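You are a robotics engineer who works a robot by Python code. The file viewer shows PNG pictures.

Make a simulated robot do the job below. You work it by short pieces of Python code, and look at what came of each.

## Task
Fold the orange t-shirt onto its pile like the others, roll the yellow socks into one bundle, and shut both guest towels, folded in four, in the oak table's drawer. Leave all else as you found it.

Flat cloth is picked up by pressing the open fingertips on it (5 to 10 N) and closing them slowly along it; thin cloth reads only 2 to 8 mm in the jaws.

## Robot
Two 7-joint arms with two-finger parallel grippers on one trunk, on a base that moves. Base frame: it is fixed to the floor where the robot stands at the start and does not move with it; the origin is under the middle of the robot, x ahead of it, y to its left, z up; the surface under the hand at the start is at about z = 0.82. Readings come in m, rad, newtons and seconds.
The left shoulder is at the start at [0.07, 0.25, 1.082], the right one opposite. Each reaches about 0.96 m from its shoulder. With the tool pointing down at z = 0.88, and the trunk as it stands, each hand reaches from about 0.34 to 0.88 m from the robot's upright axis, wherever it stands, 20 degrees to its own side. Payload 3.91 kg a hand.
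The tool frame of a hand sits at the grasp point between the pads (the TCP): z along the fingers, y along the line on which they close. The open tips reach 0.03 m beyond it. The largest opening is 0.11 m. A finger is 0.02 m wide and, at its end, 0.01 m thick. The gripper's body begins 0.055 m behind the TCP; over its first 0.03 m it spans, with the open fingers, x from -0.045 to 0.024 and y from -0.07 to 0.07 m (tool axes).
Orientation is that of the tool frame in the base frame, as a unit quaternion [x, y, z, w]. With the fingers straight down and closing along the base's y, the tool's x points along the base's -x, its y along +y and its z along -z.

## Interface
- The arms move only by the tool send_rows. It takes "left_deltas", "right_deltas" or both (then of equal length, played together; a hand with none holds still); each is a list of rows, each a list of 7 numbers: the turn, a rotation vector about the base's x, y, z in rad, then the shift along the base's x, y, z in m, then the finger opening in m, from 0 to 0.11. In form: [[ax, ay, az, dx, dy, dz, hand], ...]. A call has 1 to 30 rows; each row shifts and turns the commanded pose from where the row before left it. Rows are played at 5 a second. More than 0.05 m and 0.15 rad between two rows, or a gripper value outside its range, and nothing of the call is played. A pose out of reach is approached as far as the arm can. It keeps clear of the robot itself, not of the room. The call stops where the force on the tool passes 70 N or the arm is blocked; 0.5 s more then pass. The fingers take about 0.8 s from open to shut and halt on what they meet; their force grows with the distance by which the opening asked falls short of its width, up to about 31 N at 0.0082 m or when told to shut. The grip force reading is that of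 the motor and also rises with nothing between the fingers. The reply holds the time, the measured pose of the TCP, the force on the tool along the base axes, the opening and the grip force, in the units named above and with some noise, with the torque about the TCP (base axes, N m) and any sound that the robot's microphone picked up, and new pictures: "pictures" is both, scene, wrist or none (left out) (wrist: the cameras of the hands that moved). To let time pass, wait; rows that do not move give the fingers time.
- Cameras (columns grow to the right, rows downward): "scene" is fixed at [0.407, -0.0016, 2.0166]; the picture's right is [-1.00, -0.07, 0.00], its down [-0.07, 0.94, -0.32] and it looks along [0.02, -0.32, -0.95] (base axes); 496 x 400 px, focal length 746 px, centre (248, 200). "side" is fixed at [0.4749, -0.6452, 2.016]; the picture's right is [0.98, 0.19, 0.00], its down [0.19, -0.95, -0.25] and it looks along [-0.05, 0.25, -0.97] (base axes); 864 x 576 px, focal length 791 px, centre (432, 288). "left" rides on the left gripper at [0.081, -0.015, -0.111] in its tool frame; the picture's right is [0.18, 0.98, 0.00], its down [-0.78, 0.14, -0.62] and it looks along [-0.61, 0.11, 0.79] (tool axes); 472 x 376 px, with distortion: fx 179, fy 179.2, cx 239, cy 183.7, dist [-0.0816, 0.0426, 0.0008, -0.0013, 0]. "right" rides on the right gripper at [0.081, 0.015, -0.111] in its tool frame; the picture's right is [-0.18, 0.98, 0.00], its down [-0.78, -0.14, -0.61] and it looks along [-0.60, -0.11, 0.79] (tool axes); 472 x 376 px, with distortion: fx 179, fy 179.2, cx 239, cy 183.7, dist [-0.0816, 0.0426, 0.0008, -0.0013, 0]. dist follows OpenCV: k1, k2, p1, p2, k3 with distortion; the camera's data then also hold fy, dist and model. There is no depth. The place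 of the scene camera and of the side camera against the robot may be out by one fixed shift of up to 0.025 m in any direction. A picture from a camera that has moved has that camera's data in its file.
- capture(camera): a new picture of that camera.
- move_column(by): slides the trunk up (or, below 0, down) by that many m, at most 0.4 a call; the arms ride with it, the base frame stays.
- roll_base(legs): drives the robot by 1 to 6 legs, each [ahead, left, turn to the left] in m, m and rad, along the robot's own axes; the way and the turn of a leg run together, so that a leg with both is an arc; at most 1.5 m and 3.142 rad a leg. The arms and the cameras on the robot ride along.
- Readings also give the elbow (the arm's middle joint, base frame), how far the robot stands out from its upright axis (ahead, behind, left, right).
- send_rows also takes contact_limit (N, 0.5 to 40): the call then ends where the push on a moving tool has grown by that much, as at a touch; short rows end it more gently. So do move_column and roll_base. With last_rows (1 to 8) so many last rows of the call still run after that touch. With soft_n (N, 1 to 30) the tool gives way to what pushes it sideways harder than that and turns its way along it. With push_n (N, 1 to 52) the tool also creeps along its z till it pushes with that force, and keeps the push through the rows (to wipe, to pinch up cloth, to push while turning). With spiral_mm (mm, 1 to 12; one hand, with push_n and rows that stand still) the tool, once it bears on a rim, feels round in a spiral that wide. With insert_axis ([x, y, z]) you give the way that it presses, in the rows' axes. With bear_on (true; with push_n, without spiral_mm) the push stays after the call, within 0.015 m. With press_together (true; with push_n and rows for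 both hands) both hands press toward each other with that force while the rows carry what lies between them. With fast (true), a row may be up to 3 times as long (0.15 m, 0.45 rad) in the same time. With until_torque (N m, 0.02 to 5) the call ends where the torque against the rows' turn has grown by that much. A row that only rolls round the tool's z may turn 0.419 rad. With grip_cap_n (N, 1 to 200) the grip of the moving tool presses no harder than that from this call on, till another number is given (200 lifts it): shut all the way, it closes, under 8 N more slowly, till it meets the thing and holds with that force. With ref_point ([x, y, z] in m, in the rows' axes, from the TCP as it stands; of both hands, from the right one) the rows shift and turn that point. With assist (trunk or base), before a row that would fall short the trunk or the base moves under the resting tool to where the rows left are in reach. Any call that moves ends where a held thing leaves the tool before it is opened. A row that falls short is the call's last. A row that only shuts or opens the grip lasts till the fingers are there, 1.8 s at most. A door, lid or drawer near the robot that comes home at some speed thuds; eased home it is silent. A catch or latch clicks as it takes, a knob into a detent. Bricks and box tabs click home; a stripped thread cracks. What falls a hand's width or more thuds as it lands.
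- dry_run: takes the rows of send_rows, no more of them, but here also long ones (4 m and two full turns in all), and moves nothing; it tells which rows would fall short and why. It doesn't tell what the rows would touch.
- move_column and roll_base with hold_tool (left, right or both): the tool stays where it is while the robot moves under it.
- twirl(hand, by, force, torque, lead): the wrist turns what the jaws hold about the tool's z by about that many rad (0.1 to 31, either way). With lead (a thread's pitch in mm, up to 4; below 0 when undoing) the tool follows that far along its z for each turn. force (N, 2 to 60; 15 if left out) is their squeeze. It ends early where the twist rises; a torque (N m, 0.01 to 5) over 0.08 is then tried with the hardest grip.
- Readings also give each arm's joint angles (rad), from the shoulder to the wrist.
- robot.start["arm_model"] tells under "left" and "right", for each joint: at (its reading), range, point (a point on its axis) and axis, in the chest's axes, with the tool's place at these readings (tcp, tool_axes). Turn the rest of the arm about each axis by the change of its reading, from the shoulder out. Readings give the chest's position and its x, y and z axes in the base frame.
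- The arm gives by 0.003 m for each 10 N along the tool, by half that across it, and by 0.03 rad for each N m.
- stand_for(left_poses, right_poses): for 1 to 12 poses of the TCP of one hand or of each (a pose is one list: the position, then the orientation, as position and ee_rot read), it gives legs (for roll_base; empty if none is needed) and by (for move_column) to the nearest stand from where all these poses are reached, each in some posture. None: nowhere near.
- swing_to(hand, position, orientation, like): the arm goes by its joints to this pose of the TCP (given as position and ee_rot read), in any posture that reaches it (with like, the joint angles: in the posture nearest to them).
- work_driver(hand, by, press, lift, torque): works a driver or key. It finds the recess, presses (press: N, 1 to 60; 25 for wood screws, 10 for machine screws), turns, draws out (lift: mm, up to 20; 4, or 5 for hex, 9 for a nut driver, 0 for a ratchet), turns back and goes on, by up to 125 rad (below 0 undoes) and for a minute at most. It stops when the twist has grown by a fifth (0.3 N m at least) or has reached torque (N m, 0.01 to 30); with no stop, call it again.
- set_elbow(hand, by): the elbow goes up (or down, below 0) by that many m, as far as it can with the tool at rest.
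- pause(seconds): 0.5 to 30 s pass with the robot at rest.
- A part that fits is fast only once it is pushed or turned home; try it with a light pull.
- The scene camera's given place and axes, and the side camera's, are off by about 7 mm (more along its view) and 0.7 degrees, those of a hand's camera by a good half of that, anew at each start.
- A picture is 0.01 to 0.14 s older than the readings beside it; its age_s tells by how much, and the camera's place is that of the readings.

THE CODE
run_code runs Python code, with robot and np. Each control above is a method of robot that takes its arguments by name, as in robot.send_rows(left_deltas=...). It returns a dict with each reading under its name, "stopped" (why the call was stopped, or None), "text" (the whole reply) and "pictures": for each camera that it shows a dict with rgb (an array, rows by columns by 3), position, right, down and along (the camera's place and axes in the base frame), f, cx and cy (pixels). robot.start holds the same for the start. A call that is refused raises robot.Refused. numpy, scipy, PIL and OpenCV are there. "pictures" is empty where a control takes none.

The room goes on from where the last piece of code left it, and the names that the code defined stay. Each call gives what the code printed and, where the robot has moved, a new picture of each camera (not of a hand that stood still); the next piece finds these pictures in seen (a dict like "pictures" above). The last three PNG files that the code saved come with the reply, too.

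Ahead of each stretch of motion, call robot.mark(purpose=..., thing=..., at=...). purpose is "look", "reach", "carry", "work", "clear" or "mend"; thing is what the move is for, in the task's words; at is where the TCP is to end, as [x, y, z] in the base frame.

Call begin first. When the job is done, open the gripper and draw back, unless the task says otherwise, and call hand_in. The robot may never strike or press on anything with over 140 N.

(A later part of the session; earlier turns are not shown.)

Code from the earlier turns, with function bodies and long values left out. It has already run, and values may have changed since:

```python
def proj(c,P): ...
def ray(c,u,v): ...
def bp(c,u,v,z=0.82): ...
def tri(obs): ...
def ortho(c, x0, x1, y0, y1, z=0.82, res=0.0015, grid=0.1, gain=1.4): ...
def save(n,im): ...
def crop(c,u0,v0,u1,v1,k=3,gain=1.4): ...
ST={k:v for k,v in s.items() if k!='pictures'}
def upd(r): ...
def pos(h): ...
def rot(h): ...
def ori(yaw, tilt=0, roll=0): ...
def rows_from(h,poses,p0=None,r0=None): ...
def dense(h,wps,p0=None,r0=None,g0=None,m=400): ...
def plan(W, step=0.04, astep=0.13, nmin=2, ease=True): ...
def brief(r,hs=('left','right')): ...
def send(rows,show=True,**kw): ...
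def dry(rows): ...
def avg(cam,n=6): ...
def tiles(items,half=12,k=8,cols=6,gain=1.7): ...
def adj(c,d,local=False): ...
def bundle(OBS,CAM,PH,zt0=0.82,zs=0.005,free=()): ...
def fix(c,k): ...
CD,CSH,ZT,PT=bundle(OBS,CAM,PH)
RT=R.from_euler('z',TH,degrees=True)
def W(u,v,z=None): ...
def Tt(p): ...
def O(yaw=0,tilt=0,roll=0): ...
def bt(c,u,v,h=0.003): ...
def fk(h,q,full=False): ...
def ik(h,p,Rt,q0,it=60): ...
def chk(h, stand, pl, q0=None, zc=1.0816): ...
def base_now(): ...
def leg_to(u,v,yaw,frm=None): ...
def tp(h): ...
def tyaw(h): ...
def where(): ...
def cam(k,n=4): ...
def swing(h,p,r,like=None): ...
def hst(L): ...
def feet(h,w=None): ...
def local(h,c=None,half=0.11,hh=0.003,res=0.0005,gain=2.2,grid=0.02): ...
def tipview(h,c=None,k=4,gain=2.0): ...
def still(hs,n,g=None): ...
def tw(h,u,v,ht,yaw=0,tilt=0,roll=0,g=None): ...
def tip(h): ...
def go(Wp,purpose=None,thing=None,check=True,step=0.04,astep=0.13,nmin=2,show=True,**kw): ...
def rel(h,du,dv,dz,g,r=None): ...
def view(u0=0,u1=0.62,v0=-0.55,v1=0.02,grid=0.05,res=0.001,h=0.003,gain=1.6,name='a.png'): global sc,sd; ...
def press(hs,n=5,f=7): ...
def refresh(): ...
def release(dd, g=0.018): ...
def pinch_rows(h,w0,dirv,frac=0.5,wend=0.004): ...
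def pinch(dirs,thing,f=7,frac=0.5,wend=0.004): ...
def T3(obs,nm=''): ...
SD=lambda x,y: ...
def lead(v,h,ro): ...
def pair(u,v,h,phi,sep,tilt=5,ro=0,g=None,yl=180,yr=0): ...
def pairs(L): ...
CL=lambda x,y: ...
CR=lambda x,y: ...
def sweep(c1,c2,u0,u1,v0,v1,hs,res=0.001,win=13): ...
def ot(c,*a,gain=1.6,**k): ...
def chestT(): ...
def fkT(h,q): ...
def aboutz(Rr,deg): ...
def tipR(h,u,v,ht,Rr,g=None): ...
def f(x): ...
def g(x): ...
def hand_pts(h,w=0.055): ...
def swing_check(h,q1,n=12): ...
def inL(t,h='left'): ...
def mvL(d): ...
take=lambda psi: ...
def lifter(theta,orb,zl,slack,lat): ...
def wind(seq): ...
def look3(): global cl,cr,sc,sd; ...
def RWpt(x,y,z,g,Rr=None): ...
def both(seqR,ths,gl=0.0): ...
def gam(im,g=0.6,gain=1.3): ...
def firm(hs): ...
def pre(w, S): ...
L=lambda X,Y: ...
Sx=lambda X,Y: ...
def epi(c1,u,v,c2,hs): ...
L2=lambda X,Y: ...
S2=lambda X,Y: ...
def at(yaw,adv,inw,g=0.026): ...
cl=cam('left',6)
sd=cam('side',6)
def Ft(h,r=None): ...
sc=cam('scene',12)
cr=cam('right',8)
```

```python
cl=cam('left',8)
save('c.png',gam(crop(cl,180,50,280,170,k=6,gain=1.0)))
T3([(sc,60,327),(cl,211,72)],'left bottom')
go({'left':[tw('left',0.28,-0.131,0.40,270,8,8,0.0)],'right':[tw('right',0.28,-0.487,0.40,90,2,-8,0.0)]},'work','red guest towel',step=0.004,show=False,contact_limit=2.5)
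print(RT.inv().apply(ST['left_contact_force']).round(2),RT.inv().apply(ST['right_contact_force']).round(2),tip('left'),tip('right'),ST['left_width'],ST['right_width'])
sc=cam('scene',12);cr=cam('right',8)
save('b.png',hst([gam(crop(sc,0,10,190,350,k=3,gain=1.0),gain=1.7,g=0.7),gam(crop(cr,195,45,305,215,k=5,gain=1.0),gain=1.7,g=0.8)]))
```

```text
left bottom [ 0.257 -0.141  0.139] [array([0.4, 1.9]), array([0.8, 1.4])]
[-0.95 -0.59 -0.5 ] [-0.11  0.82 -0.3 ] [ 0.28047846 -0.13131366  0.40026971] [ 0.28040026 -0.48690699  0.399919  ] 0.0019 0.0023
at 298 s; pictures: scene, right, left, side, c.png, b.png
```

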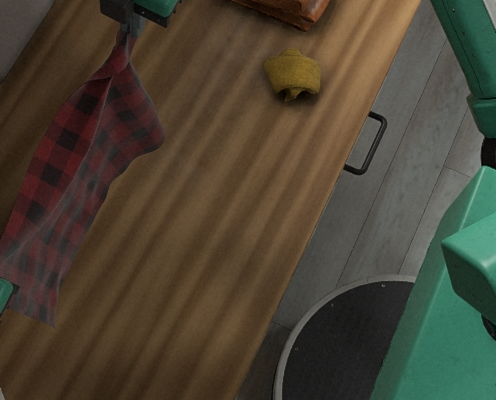

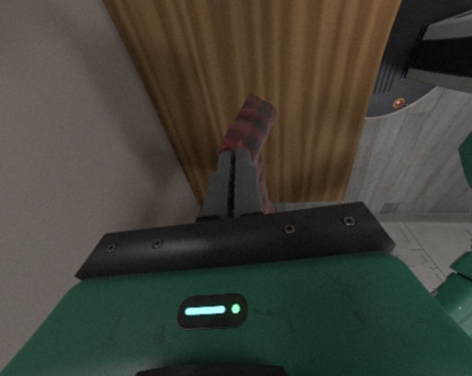

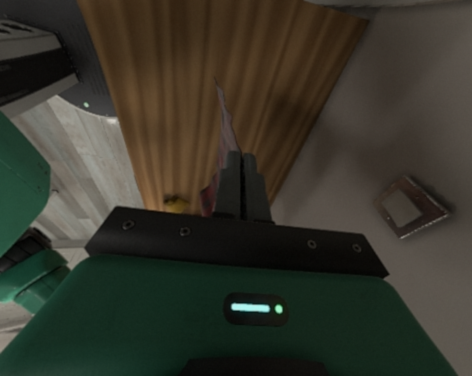

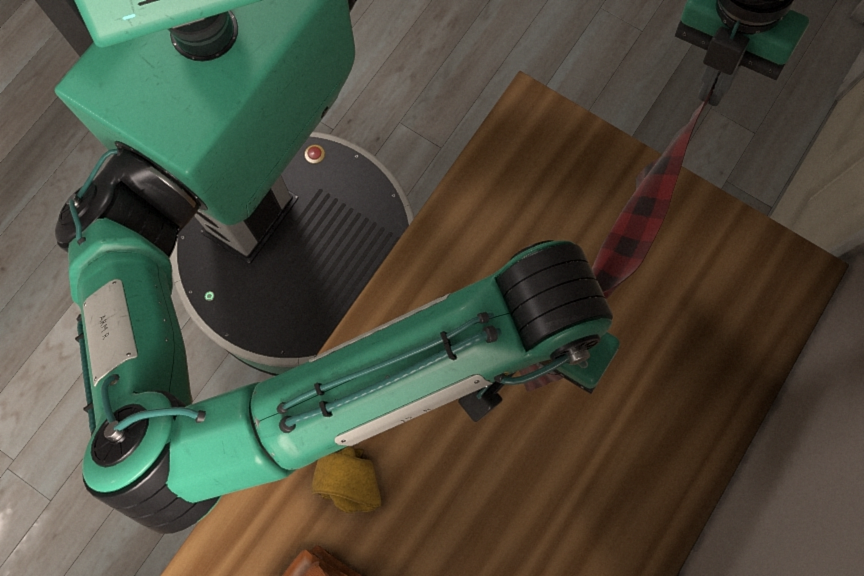

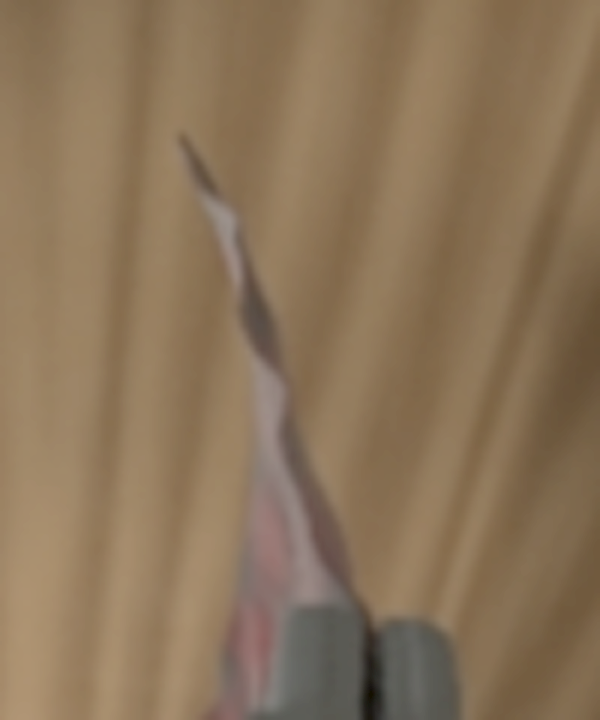

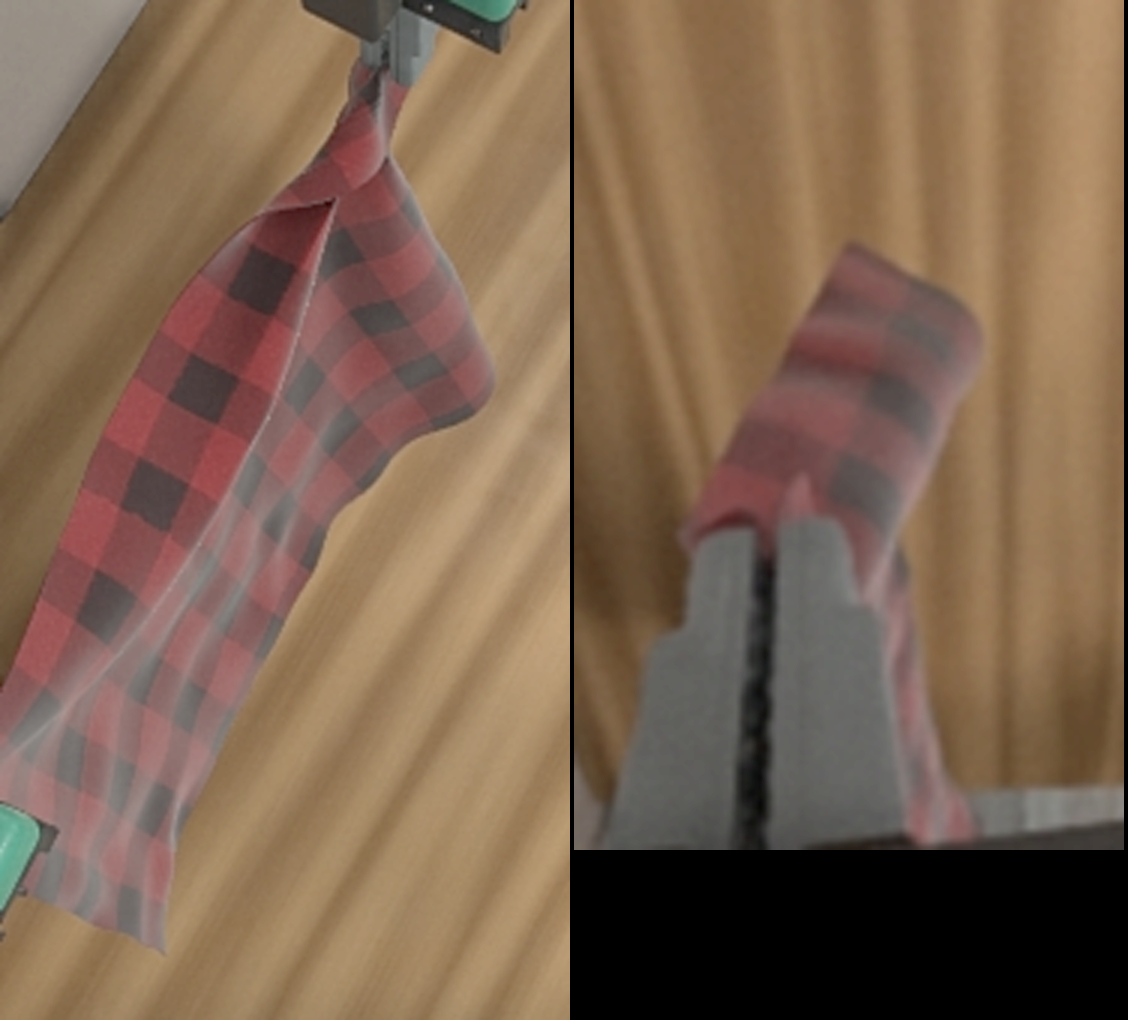

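```python
go({'left':[tw('left',0.28,-0.120,0.40,270,8,8,0.0)],'right':[tw('right',0.28,-0.498,0.40,90,0,-8,0.0)]},'work','red guest towel',step=0.004,show=False,contact_limit=2.0)
print(RT.inv().apply(ST['left_contact_force']).round(2),RT.inv().apply(ST['right_contact_force']).round(2),tip('left'),tip('right'),ST['left_width'],ST['right_width'])
sc=cam('scene',12);cr=cam('right',8)
save('b.png',hst([gam(crop(sc,0,0,190,350,k=3,gain=1.0),gain=1.7,g=0.7),gam(crop(cr,195,45,305,215,k=5,gain=1.0),gain=1.7,g=0.8)]))
```

```text
[-1.01 -1.8  -0.2 ] [ 0.02  1.84 -0.5 ] [ 0.27997458 -0.11950683  0.39988836] [ 0.28003089 -0.4979699   0.39969303] 0.0019 0.0023
at 300 s; pictures: scene, right, left, side, b.png
```

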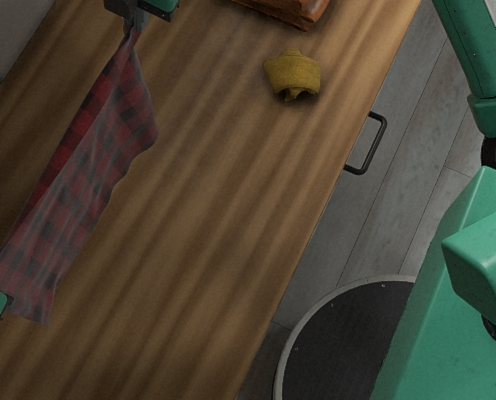

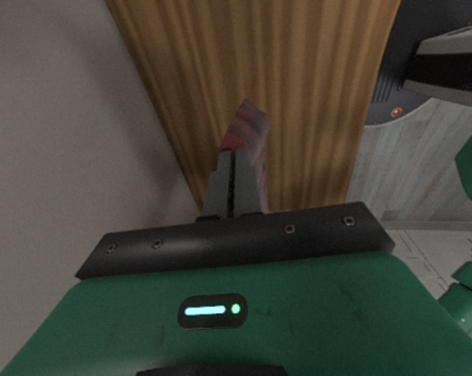

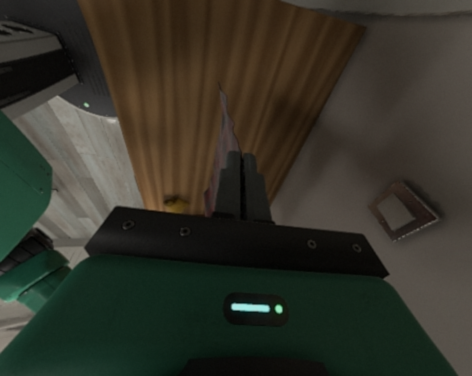

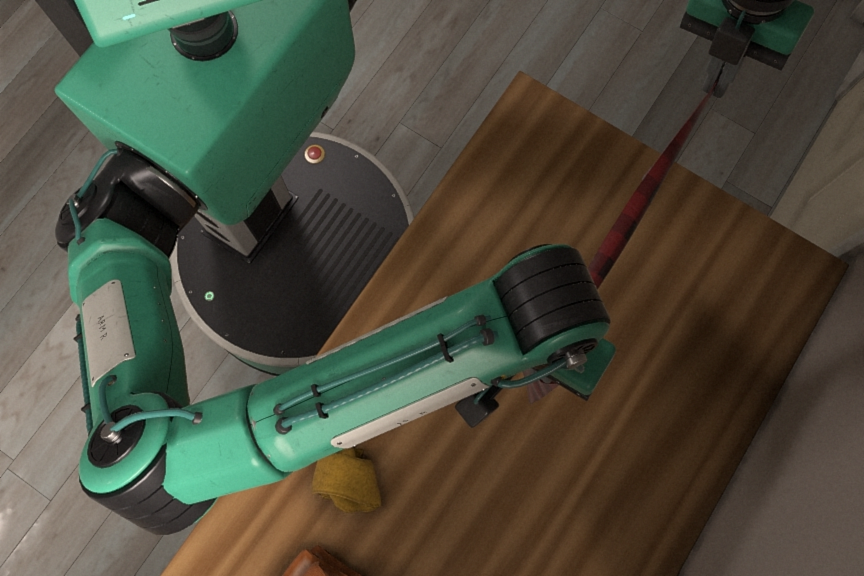

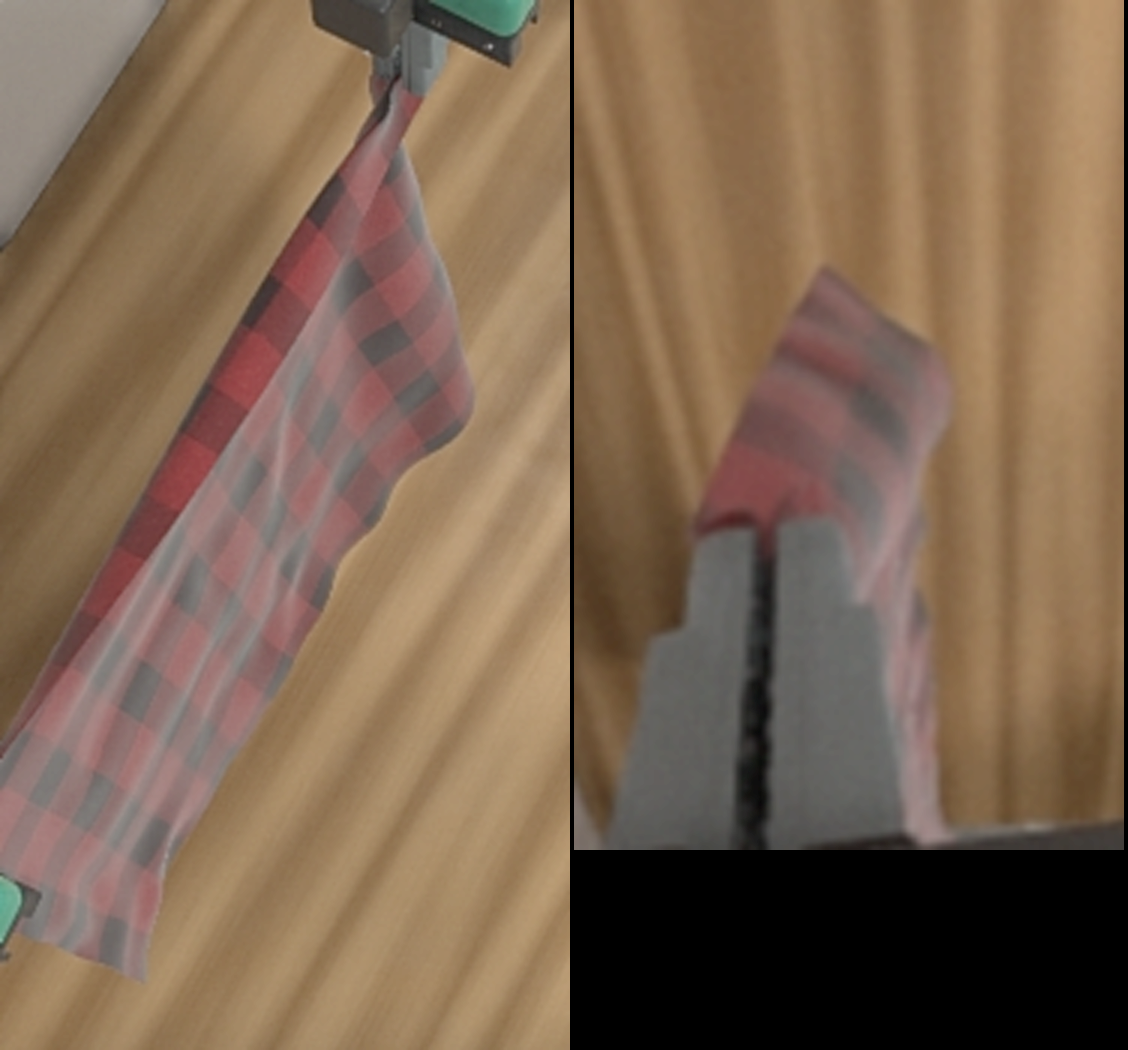

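```python
sd=cam('side',8);cl=cam('left',8)
save('a.png',hst([gam(crop(sd,510,360,590,420,k=10,gain=1.0)),gam(crop(cl,180,60,280,170,k=6,gain=1.0))]))
T3([(sc,48.5,326.5),(cl,218.5,82)],'left bottom')
for hh in (0.15,0.16,0.17,0.18,0.19): print(hh,bt(cr,244.7,97.5,hh)[:2].round(3),proj(sd,bp(cr,244.7,97.5,ZT+hh)).round(1),proj(sc,bp(cr,244.7,97.5,ZT+hh)).round(1))
T3([(sc,157,140),(cr,268.5,116)],'curl')
```

```text
left bottom [ 0.272 -0.135  0.139] [array([0.5, 1.4]), array([0.7, 0.9])]
0.15 [ 0.3   -0.492] [[529.6 400.7]] [[147.4 110.5]]
0.16 [ 0.299 -0.494] [[528.8 400.5]] [[148.1 106.9]]
0.17 [ 0.297 -0.496] [[528.  400.4]] [[148.8 103.2]]
0.18 [ 0.296 -0.498] [[527.2 400.3]] [[149.5  99.5]]
0.19 [ 0.294 -0.5  ] [[526.3 400.1]] [[150.2  95.7]]
curl [ 0.258 -0.451  0.161] [array([1.5, 0.2]), array([-1. ,  0.6])]
at 300 s; pictures: a.png
```

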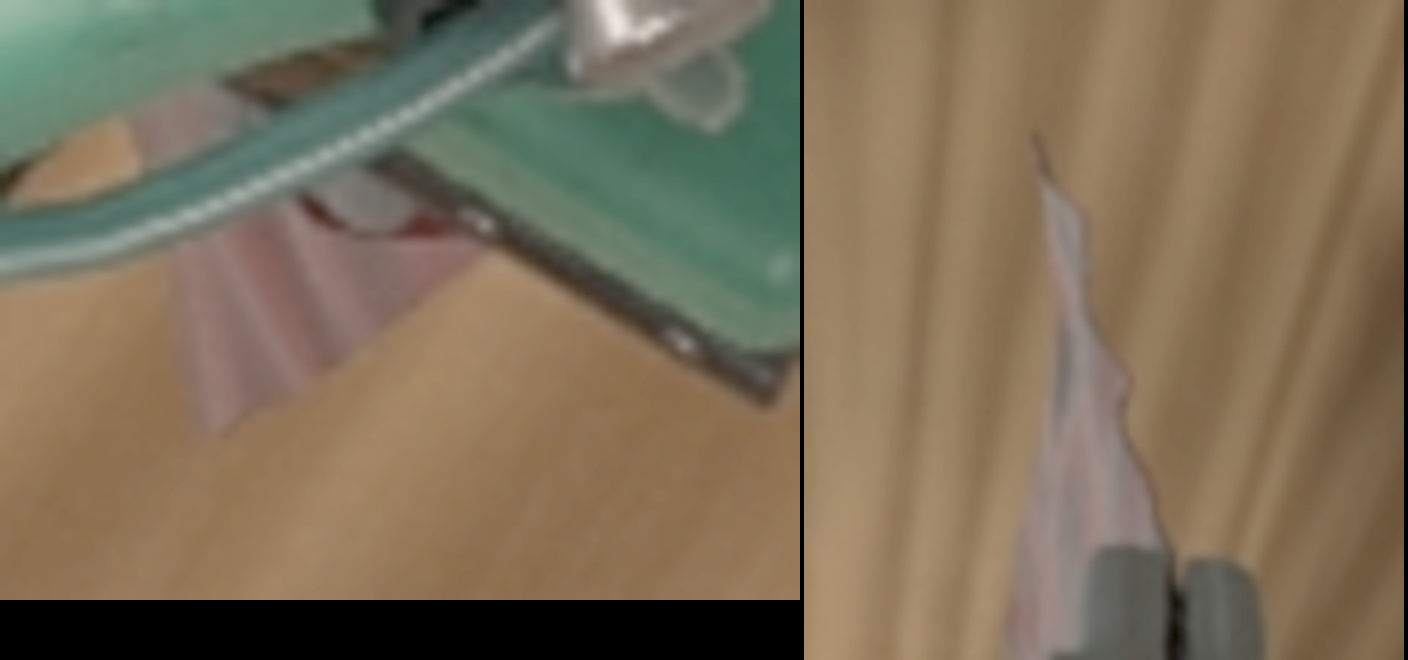

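```python
def two(L,vl=-0.122,vr=-0.495,tl=8,tr=2):
    # L: (u,h,lean toward +u in deg, du and dh of the right hand, g)
    return {'left':[tw('left',u,vl,h,270,tl,ro,g) for u,h,ro,du,dh,g in L],'right':[tw('right',u+du,vr,h+dh,90,tr,-ro,g) for u,h,ro,du,dh,g in L]}
go(two([(0.38,0.335,8,0,-0.015,0.0),(0.44,0.285,10,0,-0.022,0.0)]),'work','red guest towel',step=0.03,show=False)
go(two([(0.39,0.25,12,0.002,-0.022,0.0),(0.26,0.17,18,0.010,-0.019,0.0),(0.11,0.085,22,0.016,-0.015,0.0)]),step=0.025)
view(0,0.55,-0.6,-0.02)
cl=cam('left',6);cr=cam('right',6)
save('b.png',hst([gam(crop(cl,0,0,472,240,k=2,gain=1.0)),gam(crop(cr,0,0,472,240,k=2,gain=1.0))]))
```

```text
t 307.5 stopped: None
  left p [ 0.5417 -0.0627  0.9355] F [-1.1, 0.0, -0.5] w 0.0019 g 30.9 q [1.972, 1.194, -1.902, 2.505, -1.792, 1.255, 2.946]
  right p [ 0.4168 -0.4191  0.9243] F [0.2, 0.4, -0.4] w 0.0023 g 31.0 q [2.021, 0.695, -1.979, 2.41, 1.319, -1.264, 0.185]
  > left joints allow a turn about the tool's z of: [5.934, 0.0]
  > right joints allow a turn about the tool's z of: [2.967, -3.316]
at 308 s; pictures: scene, right, left, side, a.png, b.png
```

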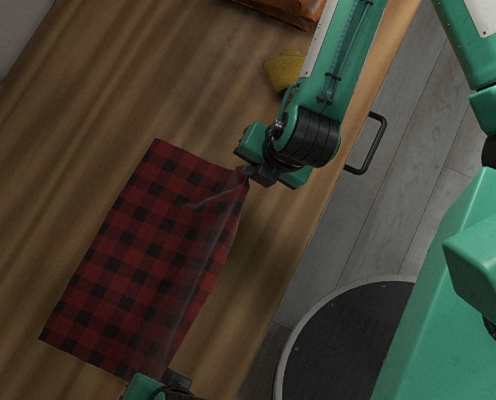

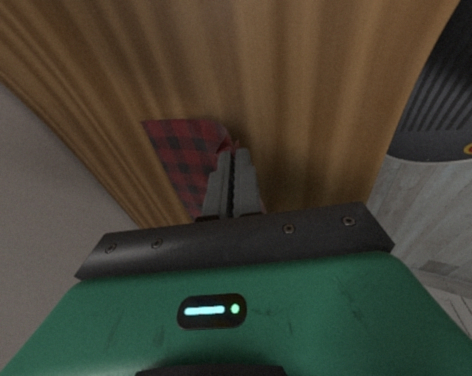

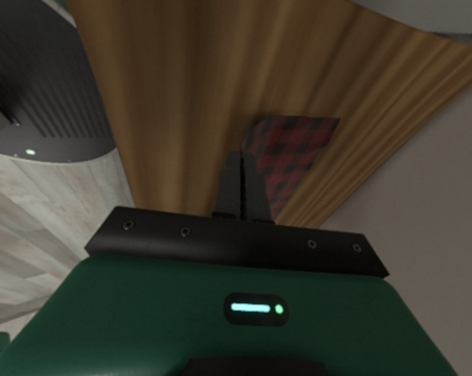

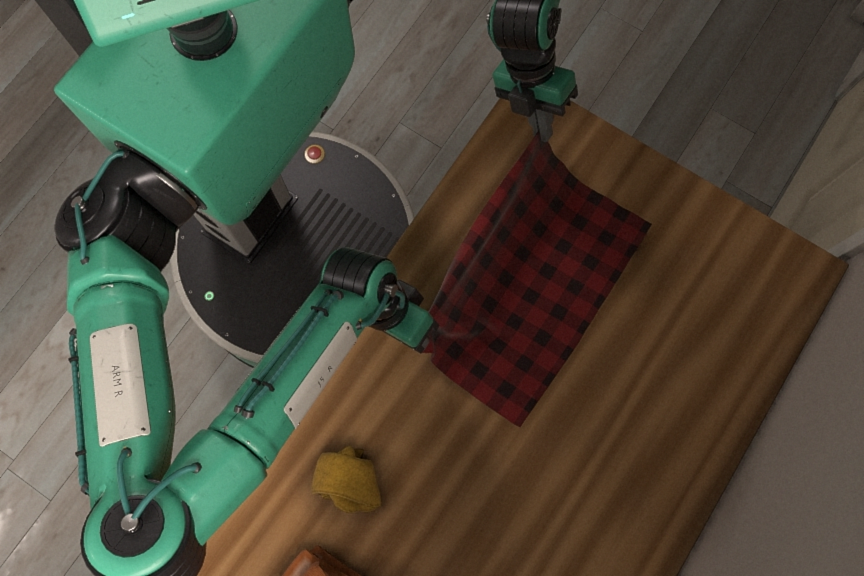

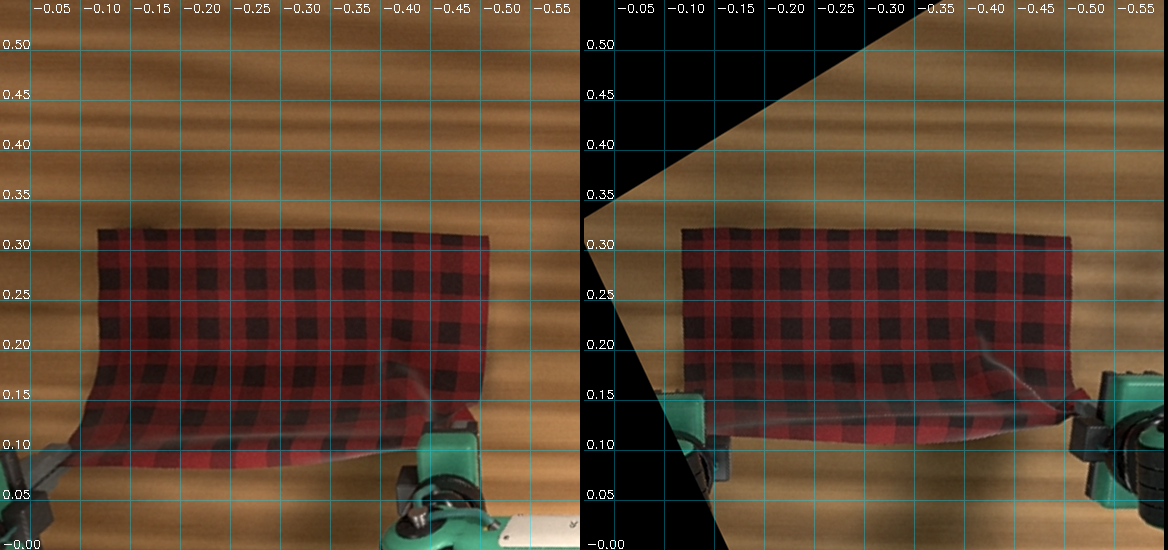

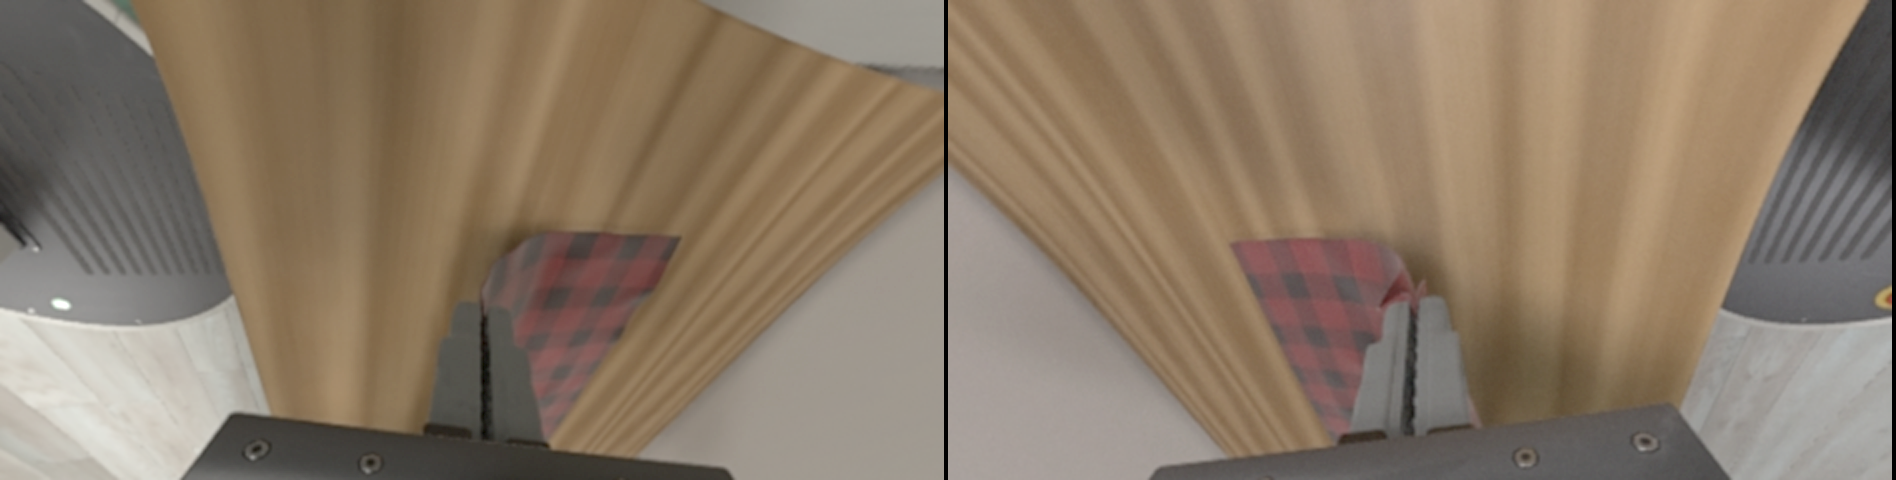

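```python
Wp={'left':[tw('left',u,-0.1245,h,270,8,ro,0.0) for u,h,ro in [(0.15,0.10,8),(0.22,0.09,-15),(0.275,0.05,-35),(0.300,0.017,-46)]],
    'right':[tw('right',u,-0.496,h,90,2,-ro,0.0) for u,h,ro in [(0.155,0.078,8),(0.205,0.07,-15),(0.245,0.042,-35),(0.268,0.019,-46)]]}
go(Wp,'work','red guest towel',step=0.02,astep=0.1)
view(0.05,0.45,-0.58,-0.04,res=0.0007)
cl=cam('left',6);cr=cam('right',6)
save('b.png',hst([gam(crop(cl,120,60,360,230,k=4,gain=1.0)),gam(crop(cr,120,60,360,230,k=4,gain=1.0))]))
```

```text
t 310.9 stopped: None
  left p [ 0.7474 -0.1479  0.8608] F [-0.5, -0.4, 0.9] w 0.0019 g 30.5 q [1.593, 0.419, -1.927, 0.899, -0.89, 1.988, 1.998]
  right p [ 0.578  -0.4851  0.8654] F [-0.1, 1.0, -0.1] w 0.0023 g 31.4 q [1.618, 0.318, -1.92, 1.052, 2.314, -1.899, -0.864]
  > left joints allow a turn about the tool's z of: [4.887, -1.047]
  > right joints allow a turn about the tool's z of: [4.014, -2.094]
at 311 s; pictures: scene, right, left, side, a.png, b.png
```

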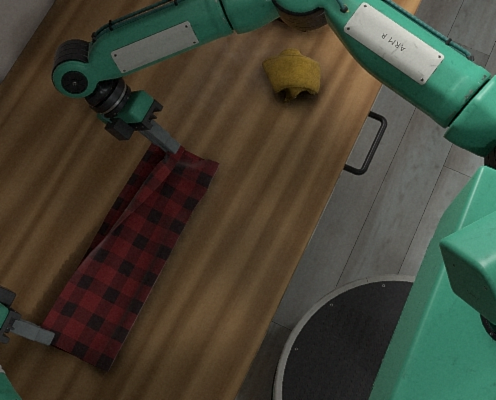

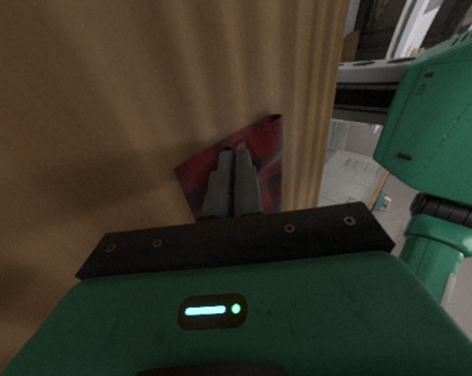

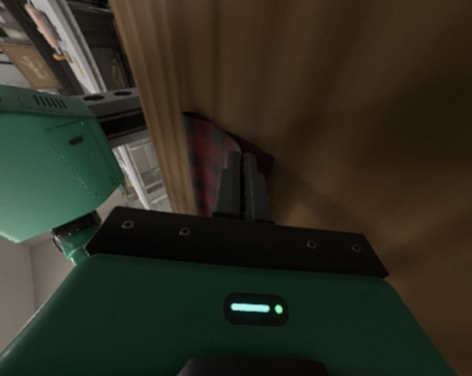

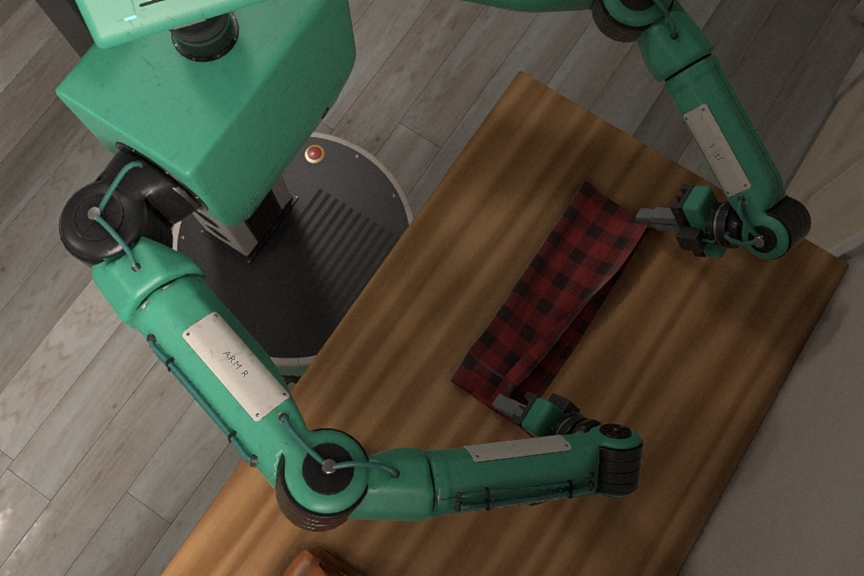

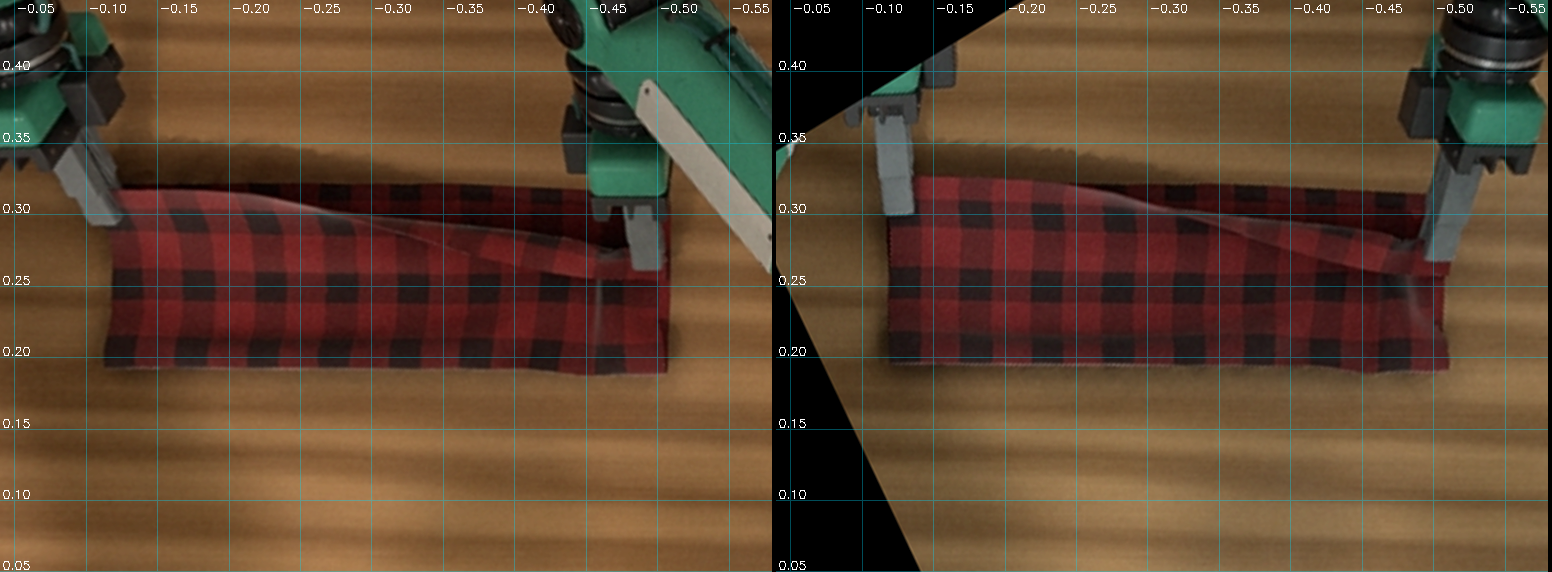

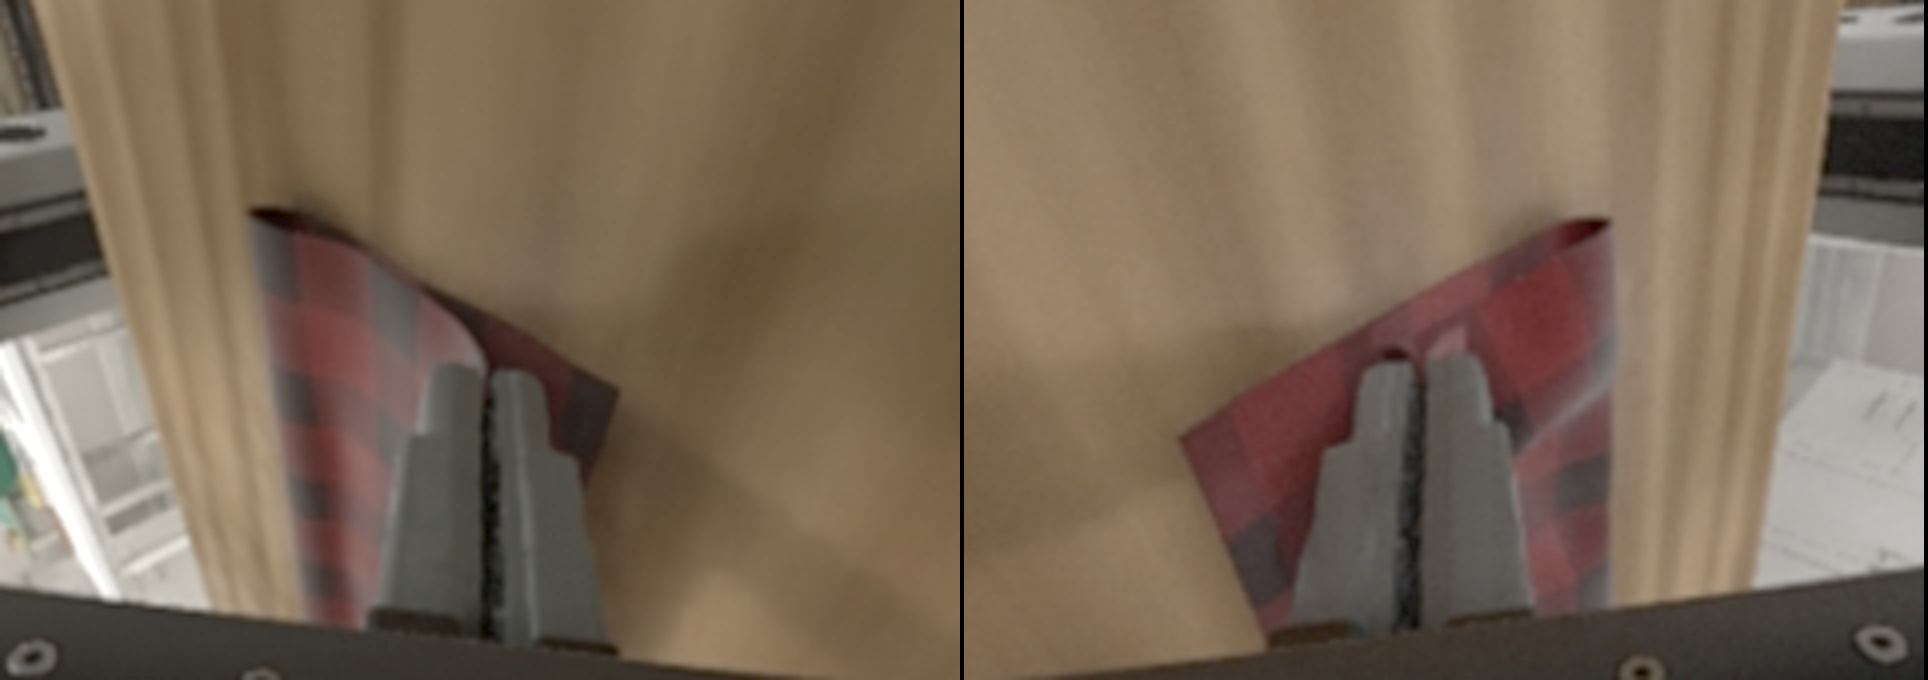

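```python
robot.mark(purpose='clear',thing='red guest towel',at=W(0.34,-0.125,0.9).tolist())
release({'left':[0.0,0,0.004],'right':[0,0,0.004]},g=0.018)
cl=cam('left',6);cr=cam('right',6)
view(0.12,0.40,-0.58,-0.04,res=0.0007)
save('b.png',hst([gam(crop(cl,120,60,360,230,k=4,gain=1.0)),gam(crop(cr,120,60,360,230,k=4,gain=1.0))]))
```

```text
released [('left', 0.0179, 0.1), ('right', 0.0182, 0.0)]
at 312 s; pictures: scene, right, left, side, a.png, b.png
```

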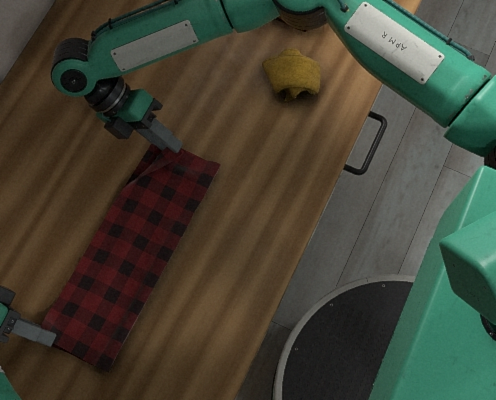

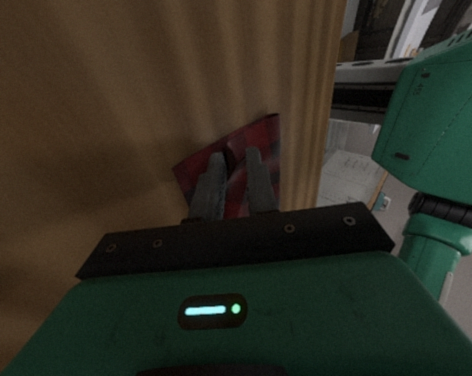

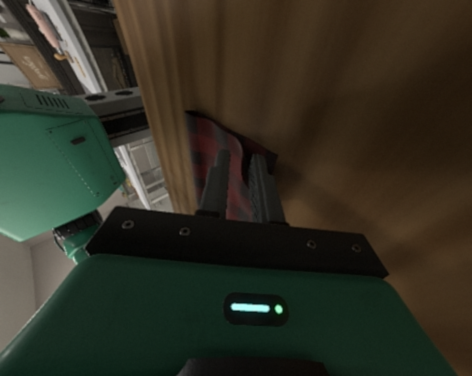

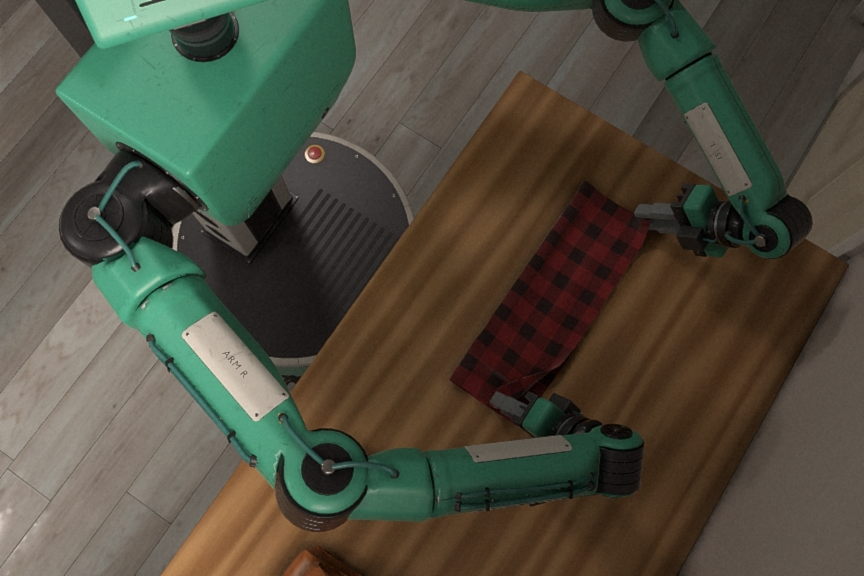

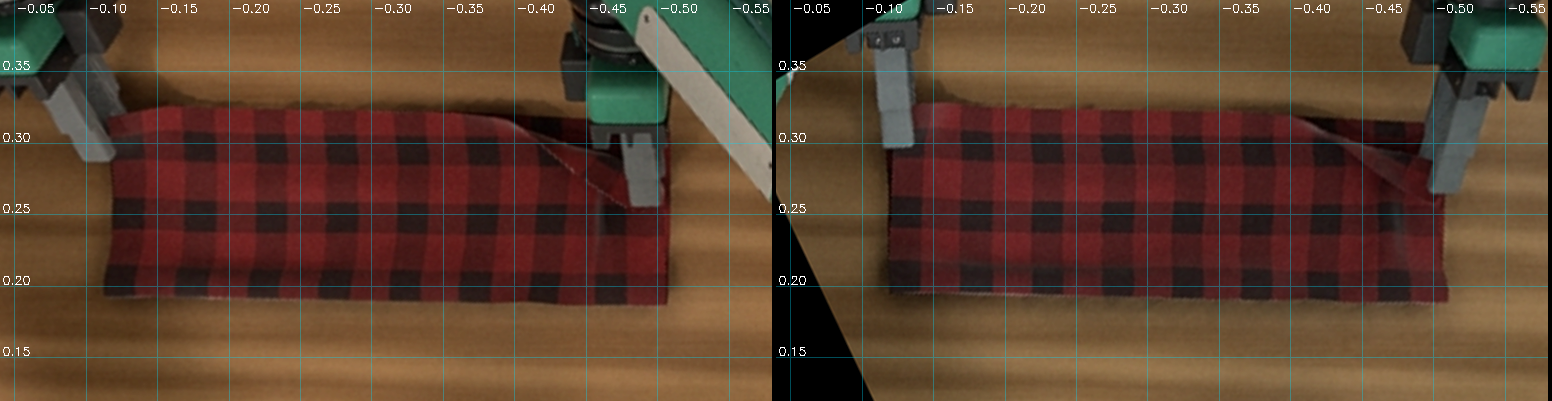

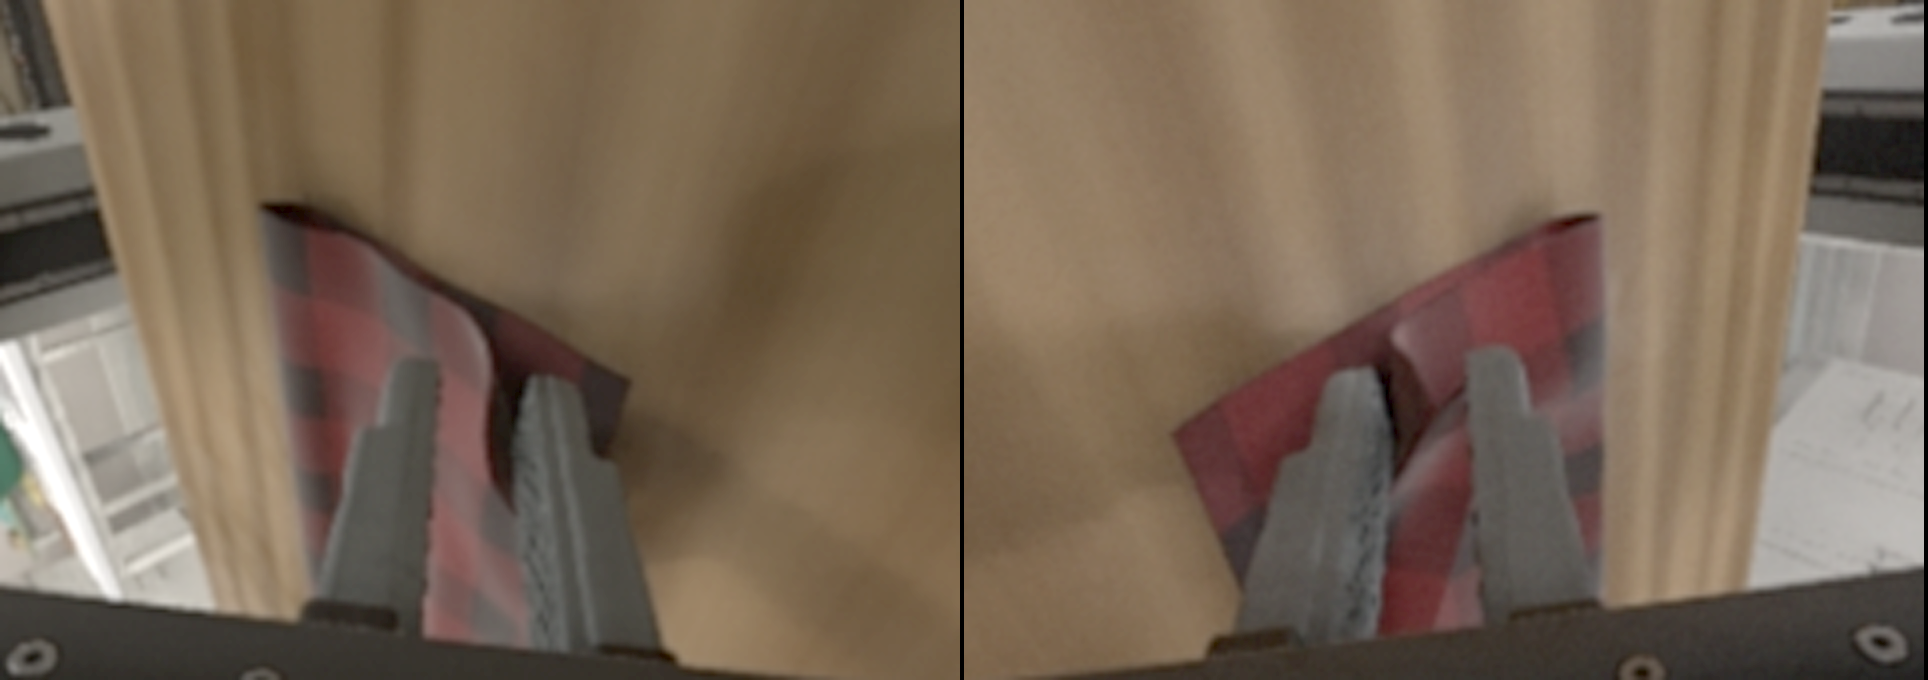

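```python
Wp={'left':[tw('left',u,v,h,270,8,ro,g) for u,v,h,ro,g in [(0.312,-0.124,0.024,-45,0.018),(0.325,-0.123,0.028,-43,0.018),(0.345,-0.122,0.05,-32,0.022),(0.35,-0.13,0.085,-18,0.03),(0.34,-0.15,0.12,-5,0.04)]],
    'right':[tw('right',u,-0.495,h,90,2,-ro,g) for u,h,ro,g in [(0.275,0.017,-20,0.018),(0.279,0.0085,5,0.018),(0.31,0.0075,6,0.018),(0.348,0.008,6,0.018),(0.36,0.07,6,0.025)]]}
go(Wp,'work','red guest towel',step=0.015,astep=0.12)
view(0.12,0.42,-0.58,-0.04,res=0.0007)
cl=cam('left',6);cr=cam('right',6)
save('b.png',hst([gam(crop(cl,60,40,400,230,k=3,gain=1.0)),gam(crop(cr,120,40,420,230,k=3,gain=1.0))]))
```

```text
t 316.6 stopped: None
  left p [ 0.7589 -0.1778  0.9721] F [-0.7, 0.0, -0.1] w 0.0391 g 0.1 q [1.902, 0.634, -1.901, 1.408, -1.127, 1.463, 2.265]
  right p [ 0.6411 -0.5086  0.926 ] F [0.0, 0.5, -0.2] w 0.0255 g 0.2 q [1.874, 0.48, -1.95, 1.478, 1.799, -1.285, -0.635]
  > left joints allow a turn about the tool's z of: [5.236, -0.873]
  > right joints allow a turn about the tool's z of: [3.84, -2.269]
at 317 s; pictures: scene, right, left, side, a.png, b.png
```

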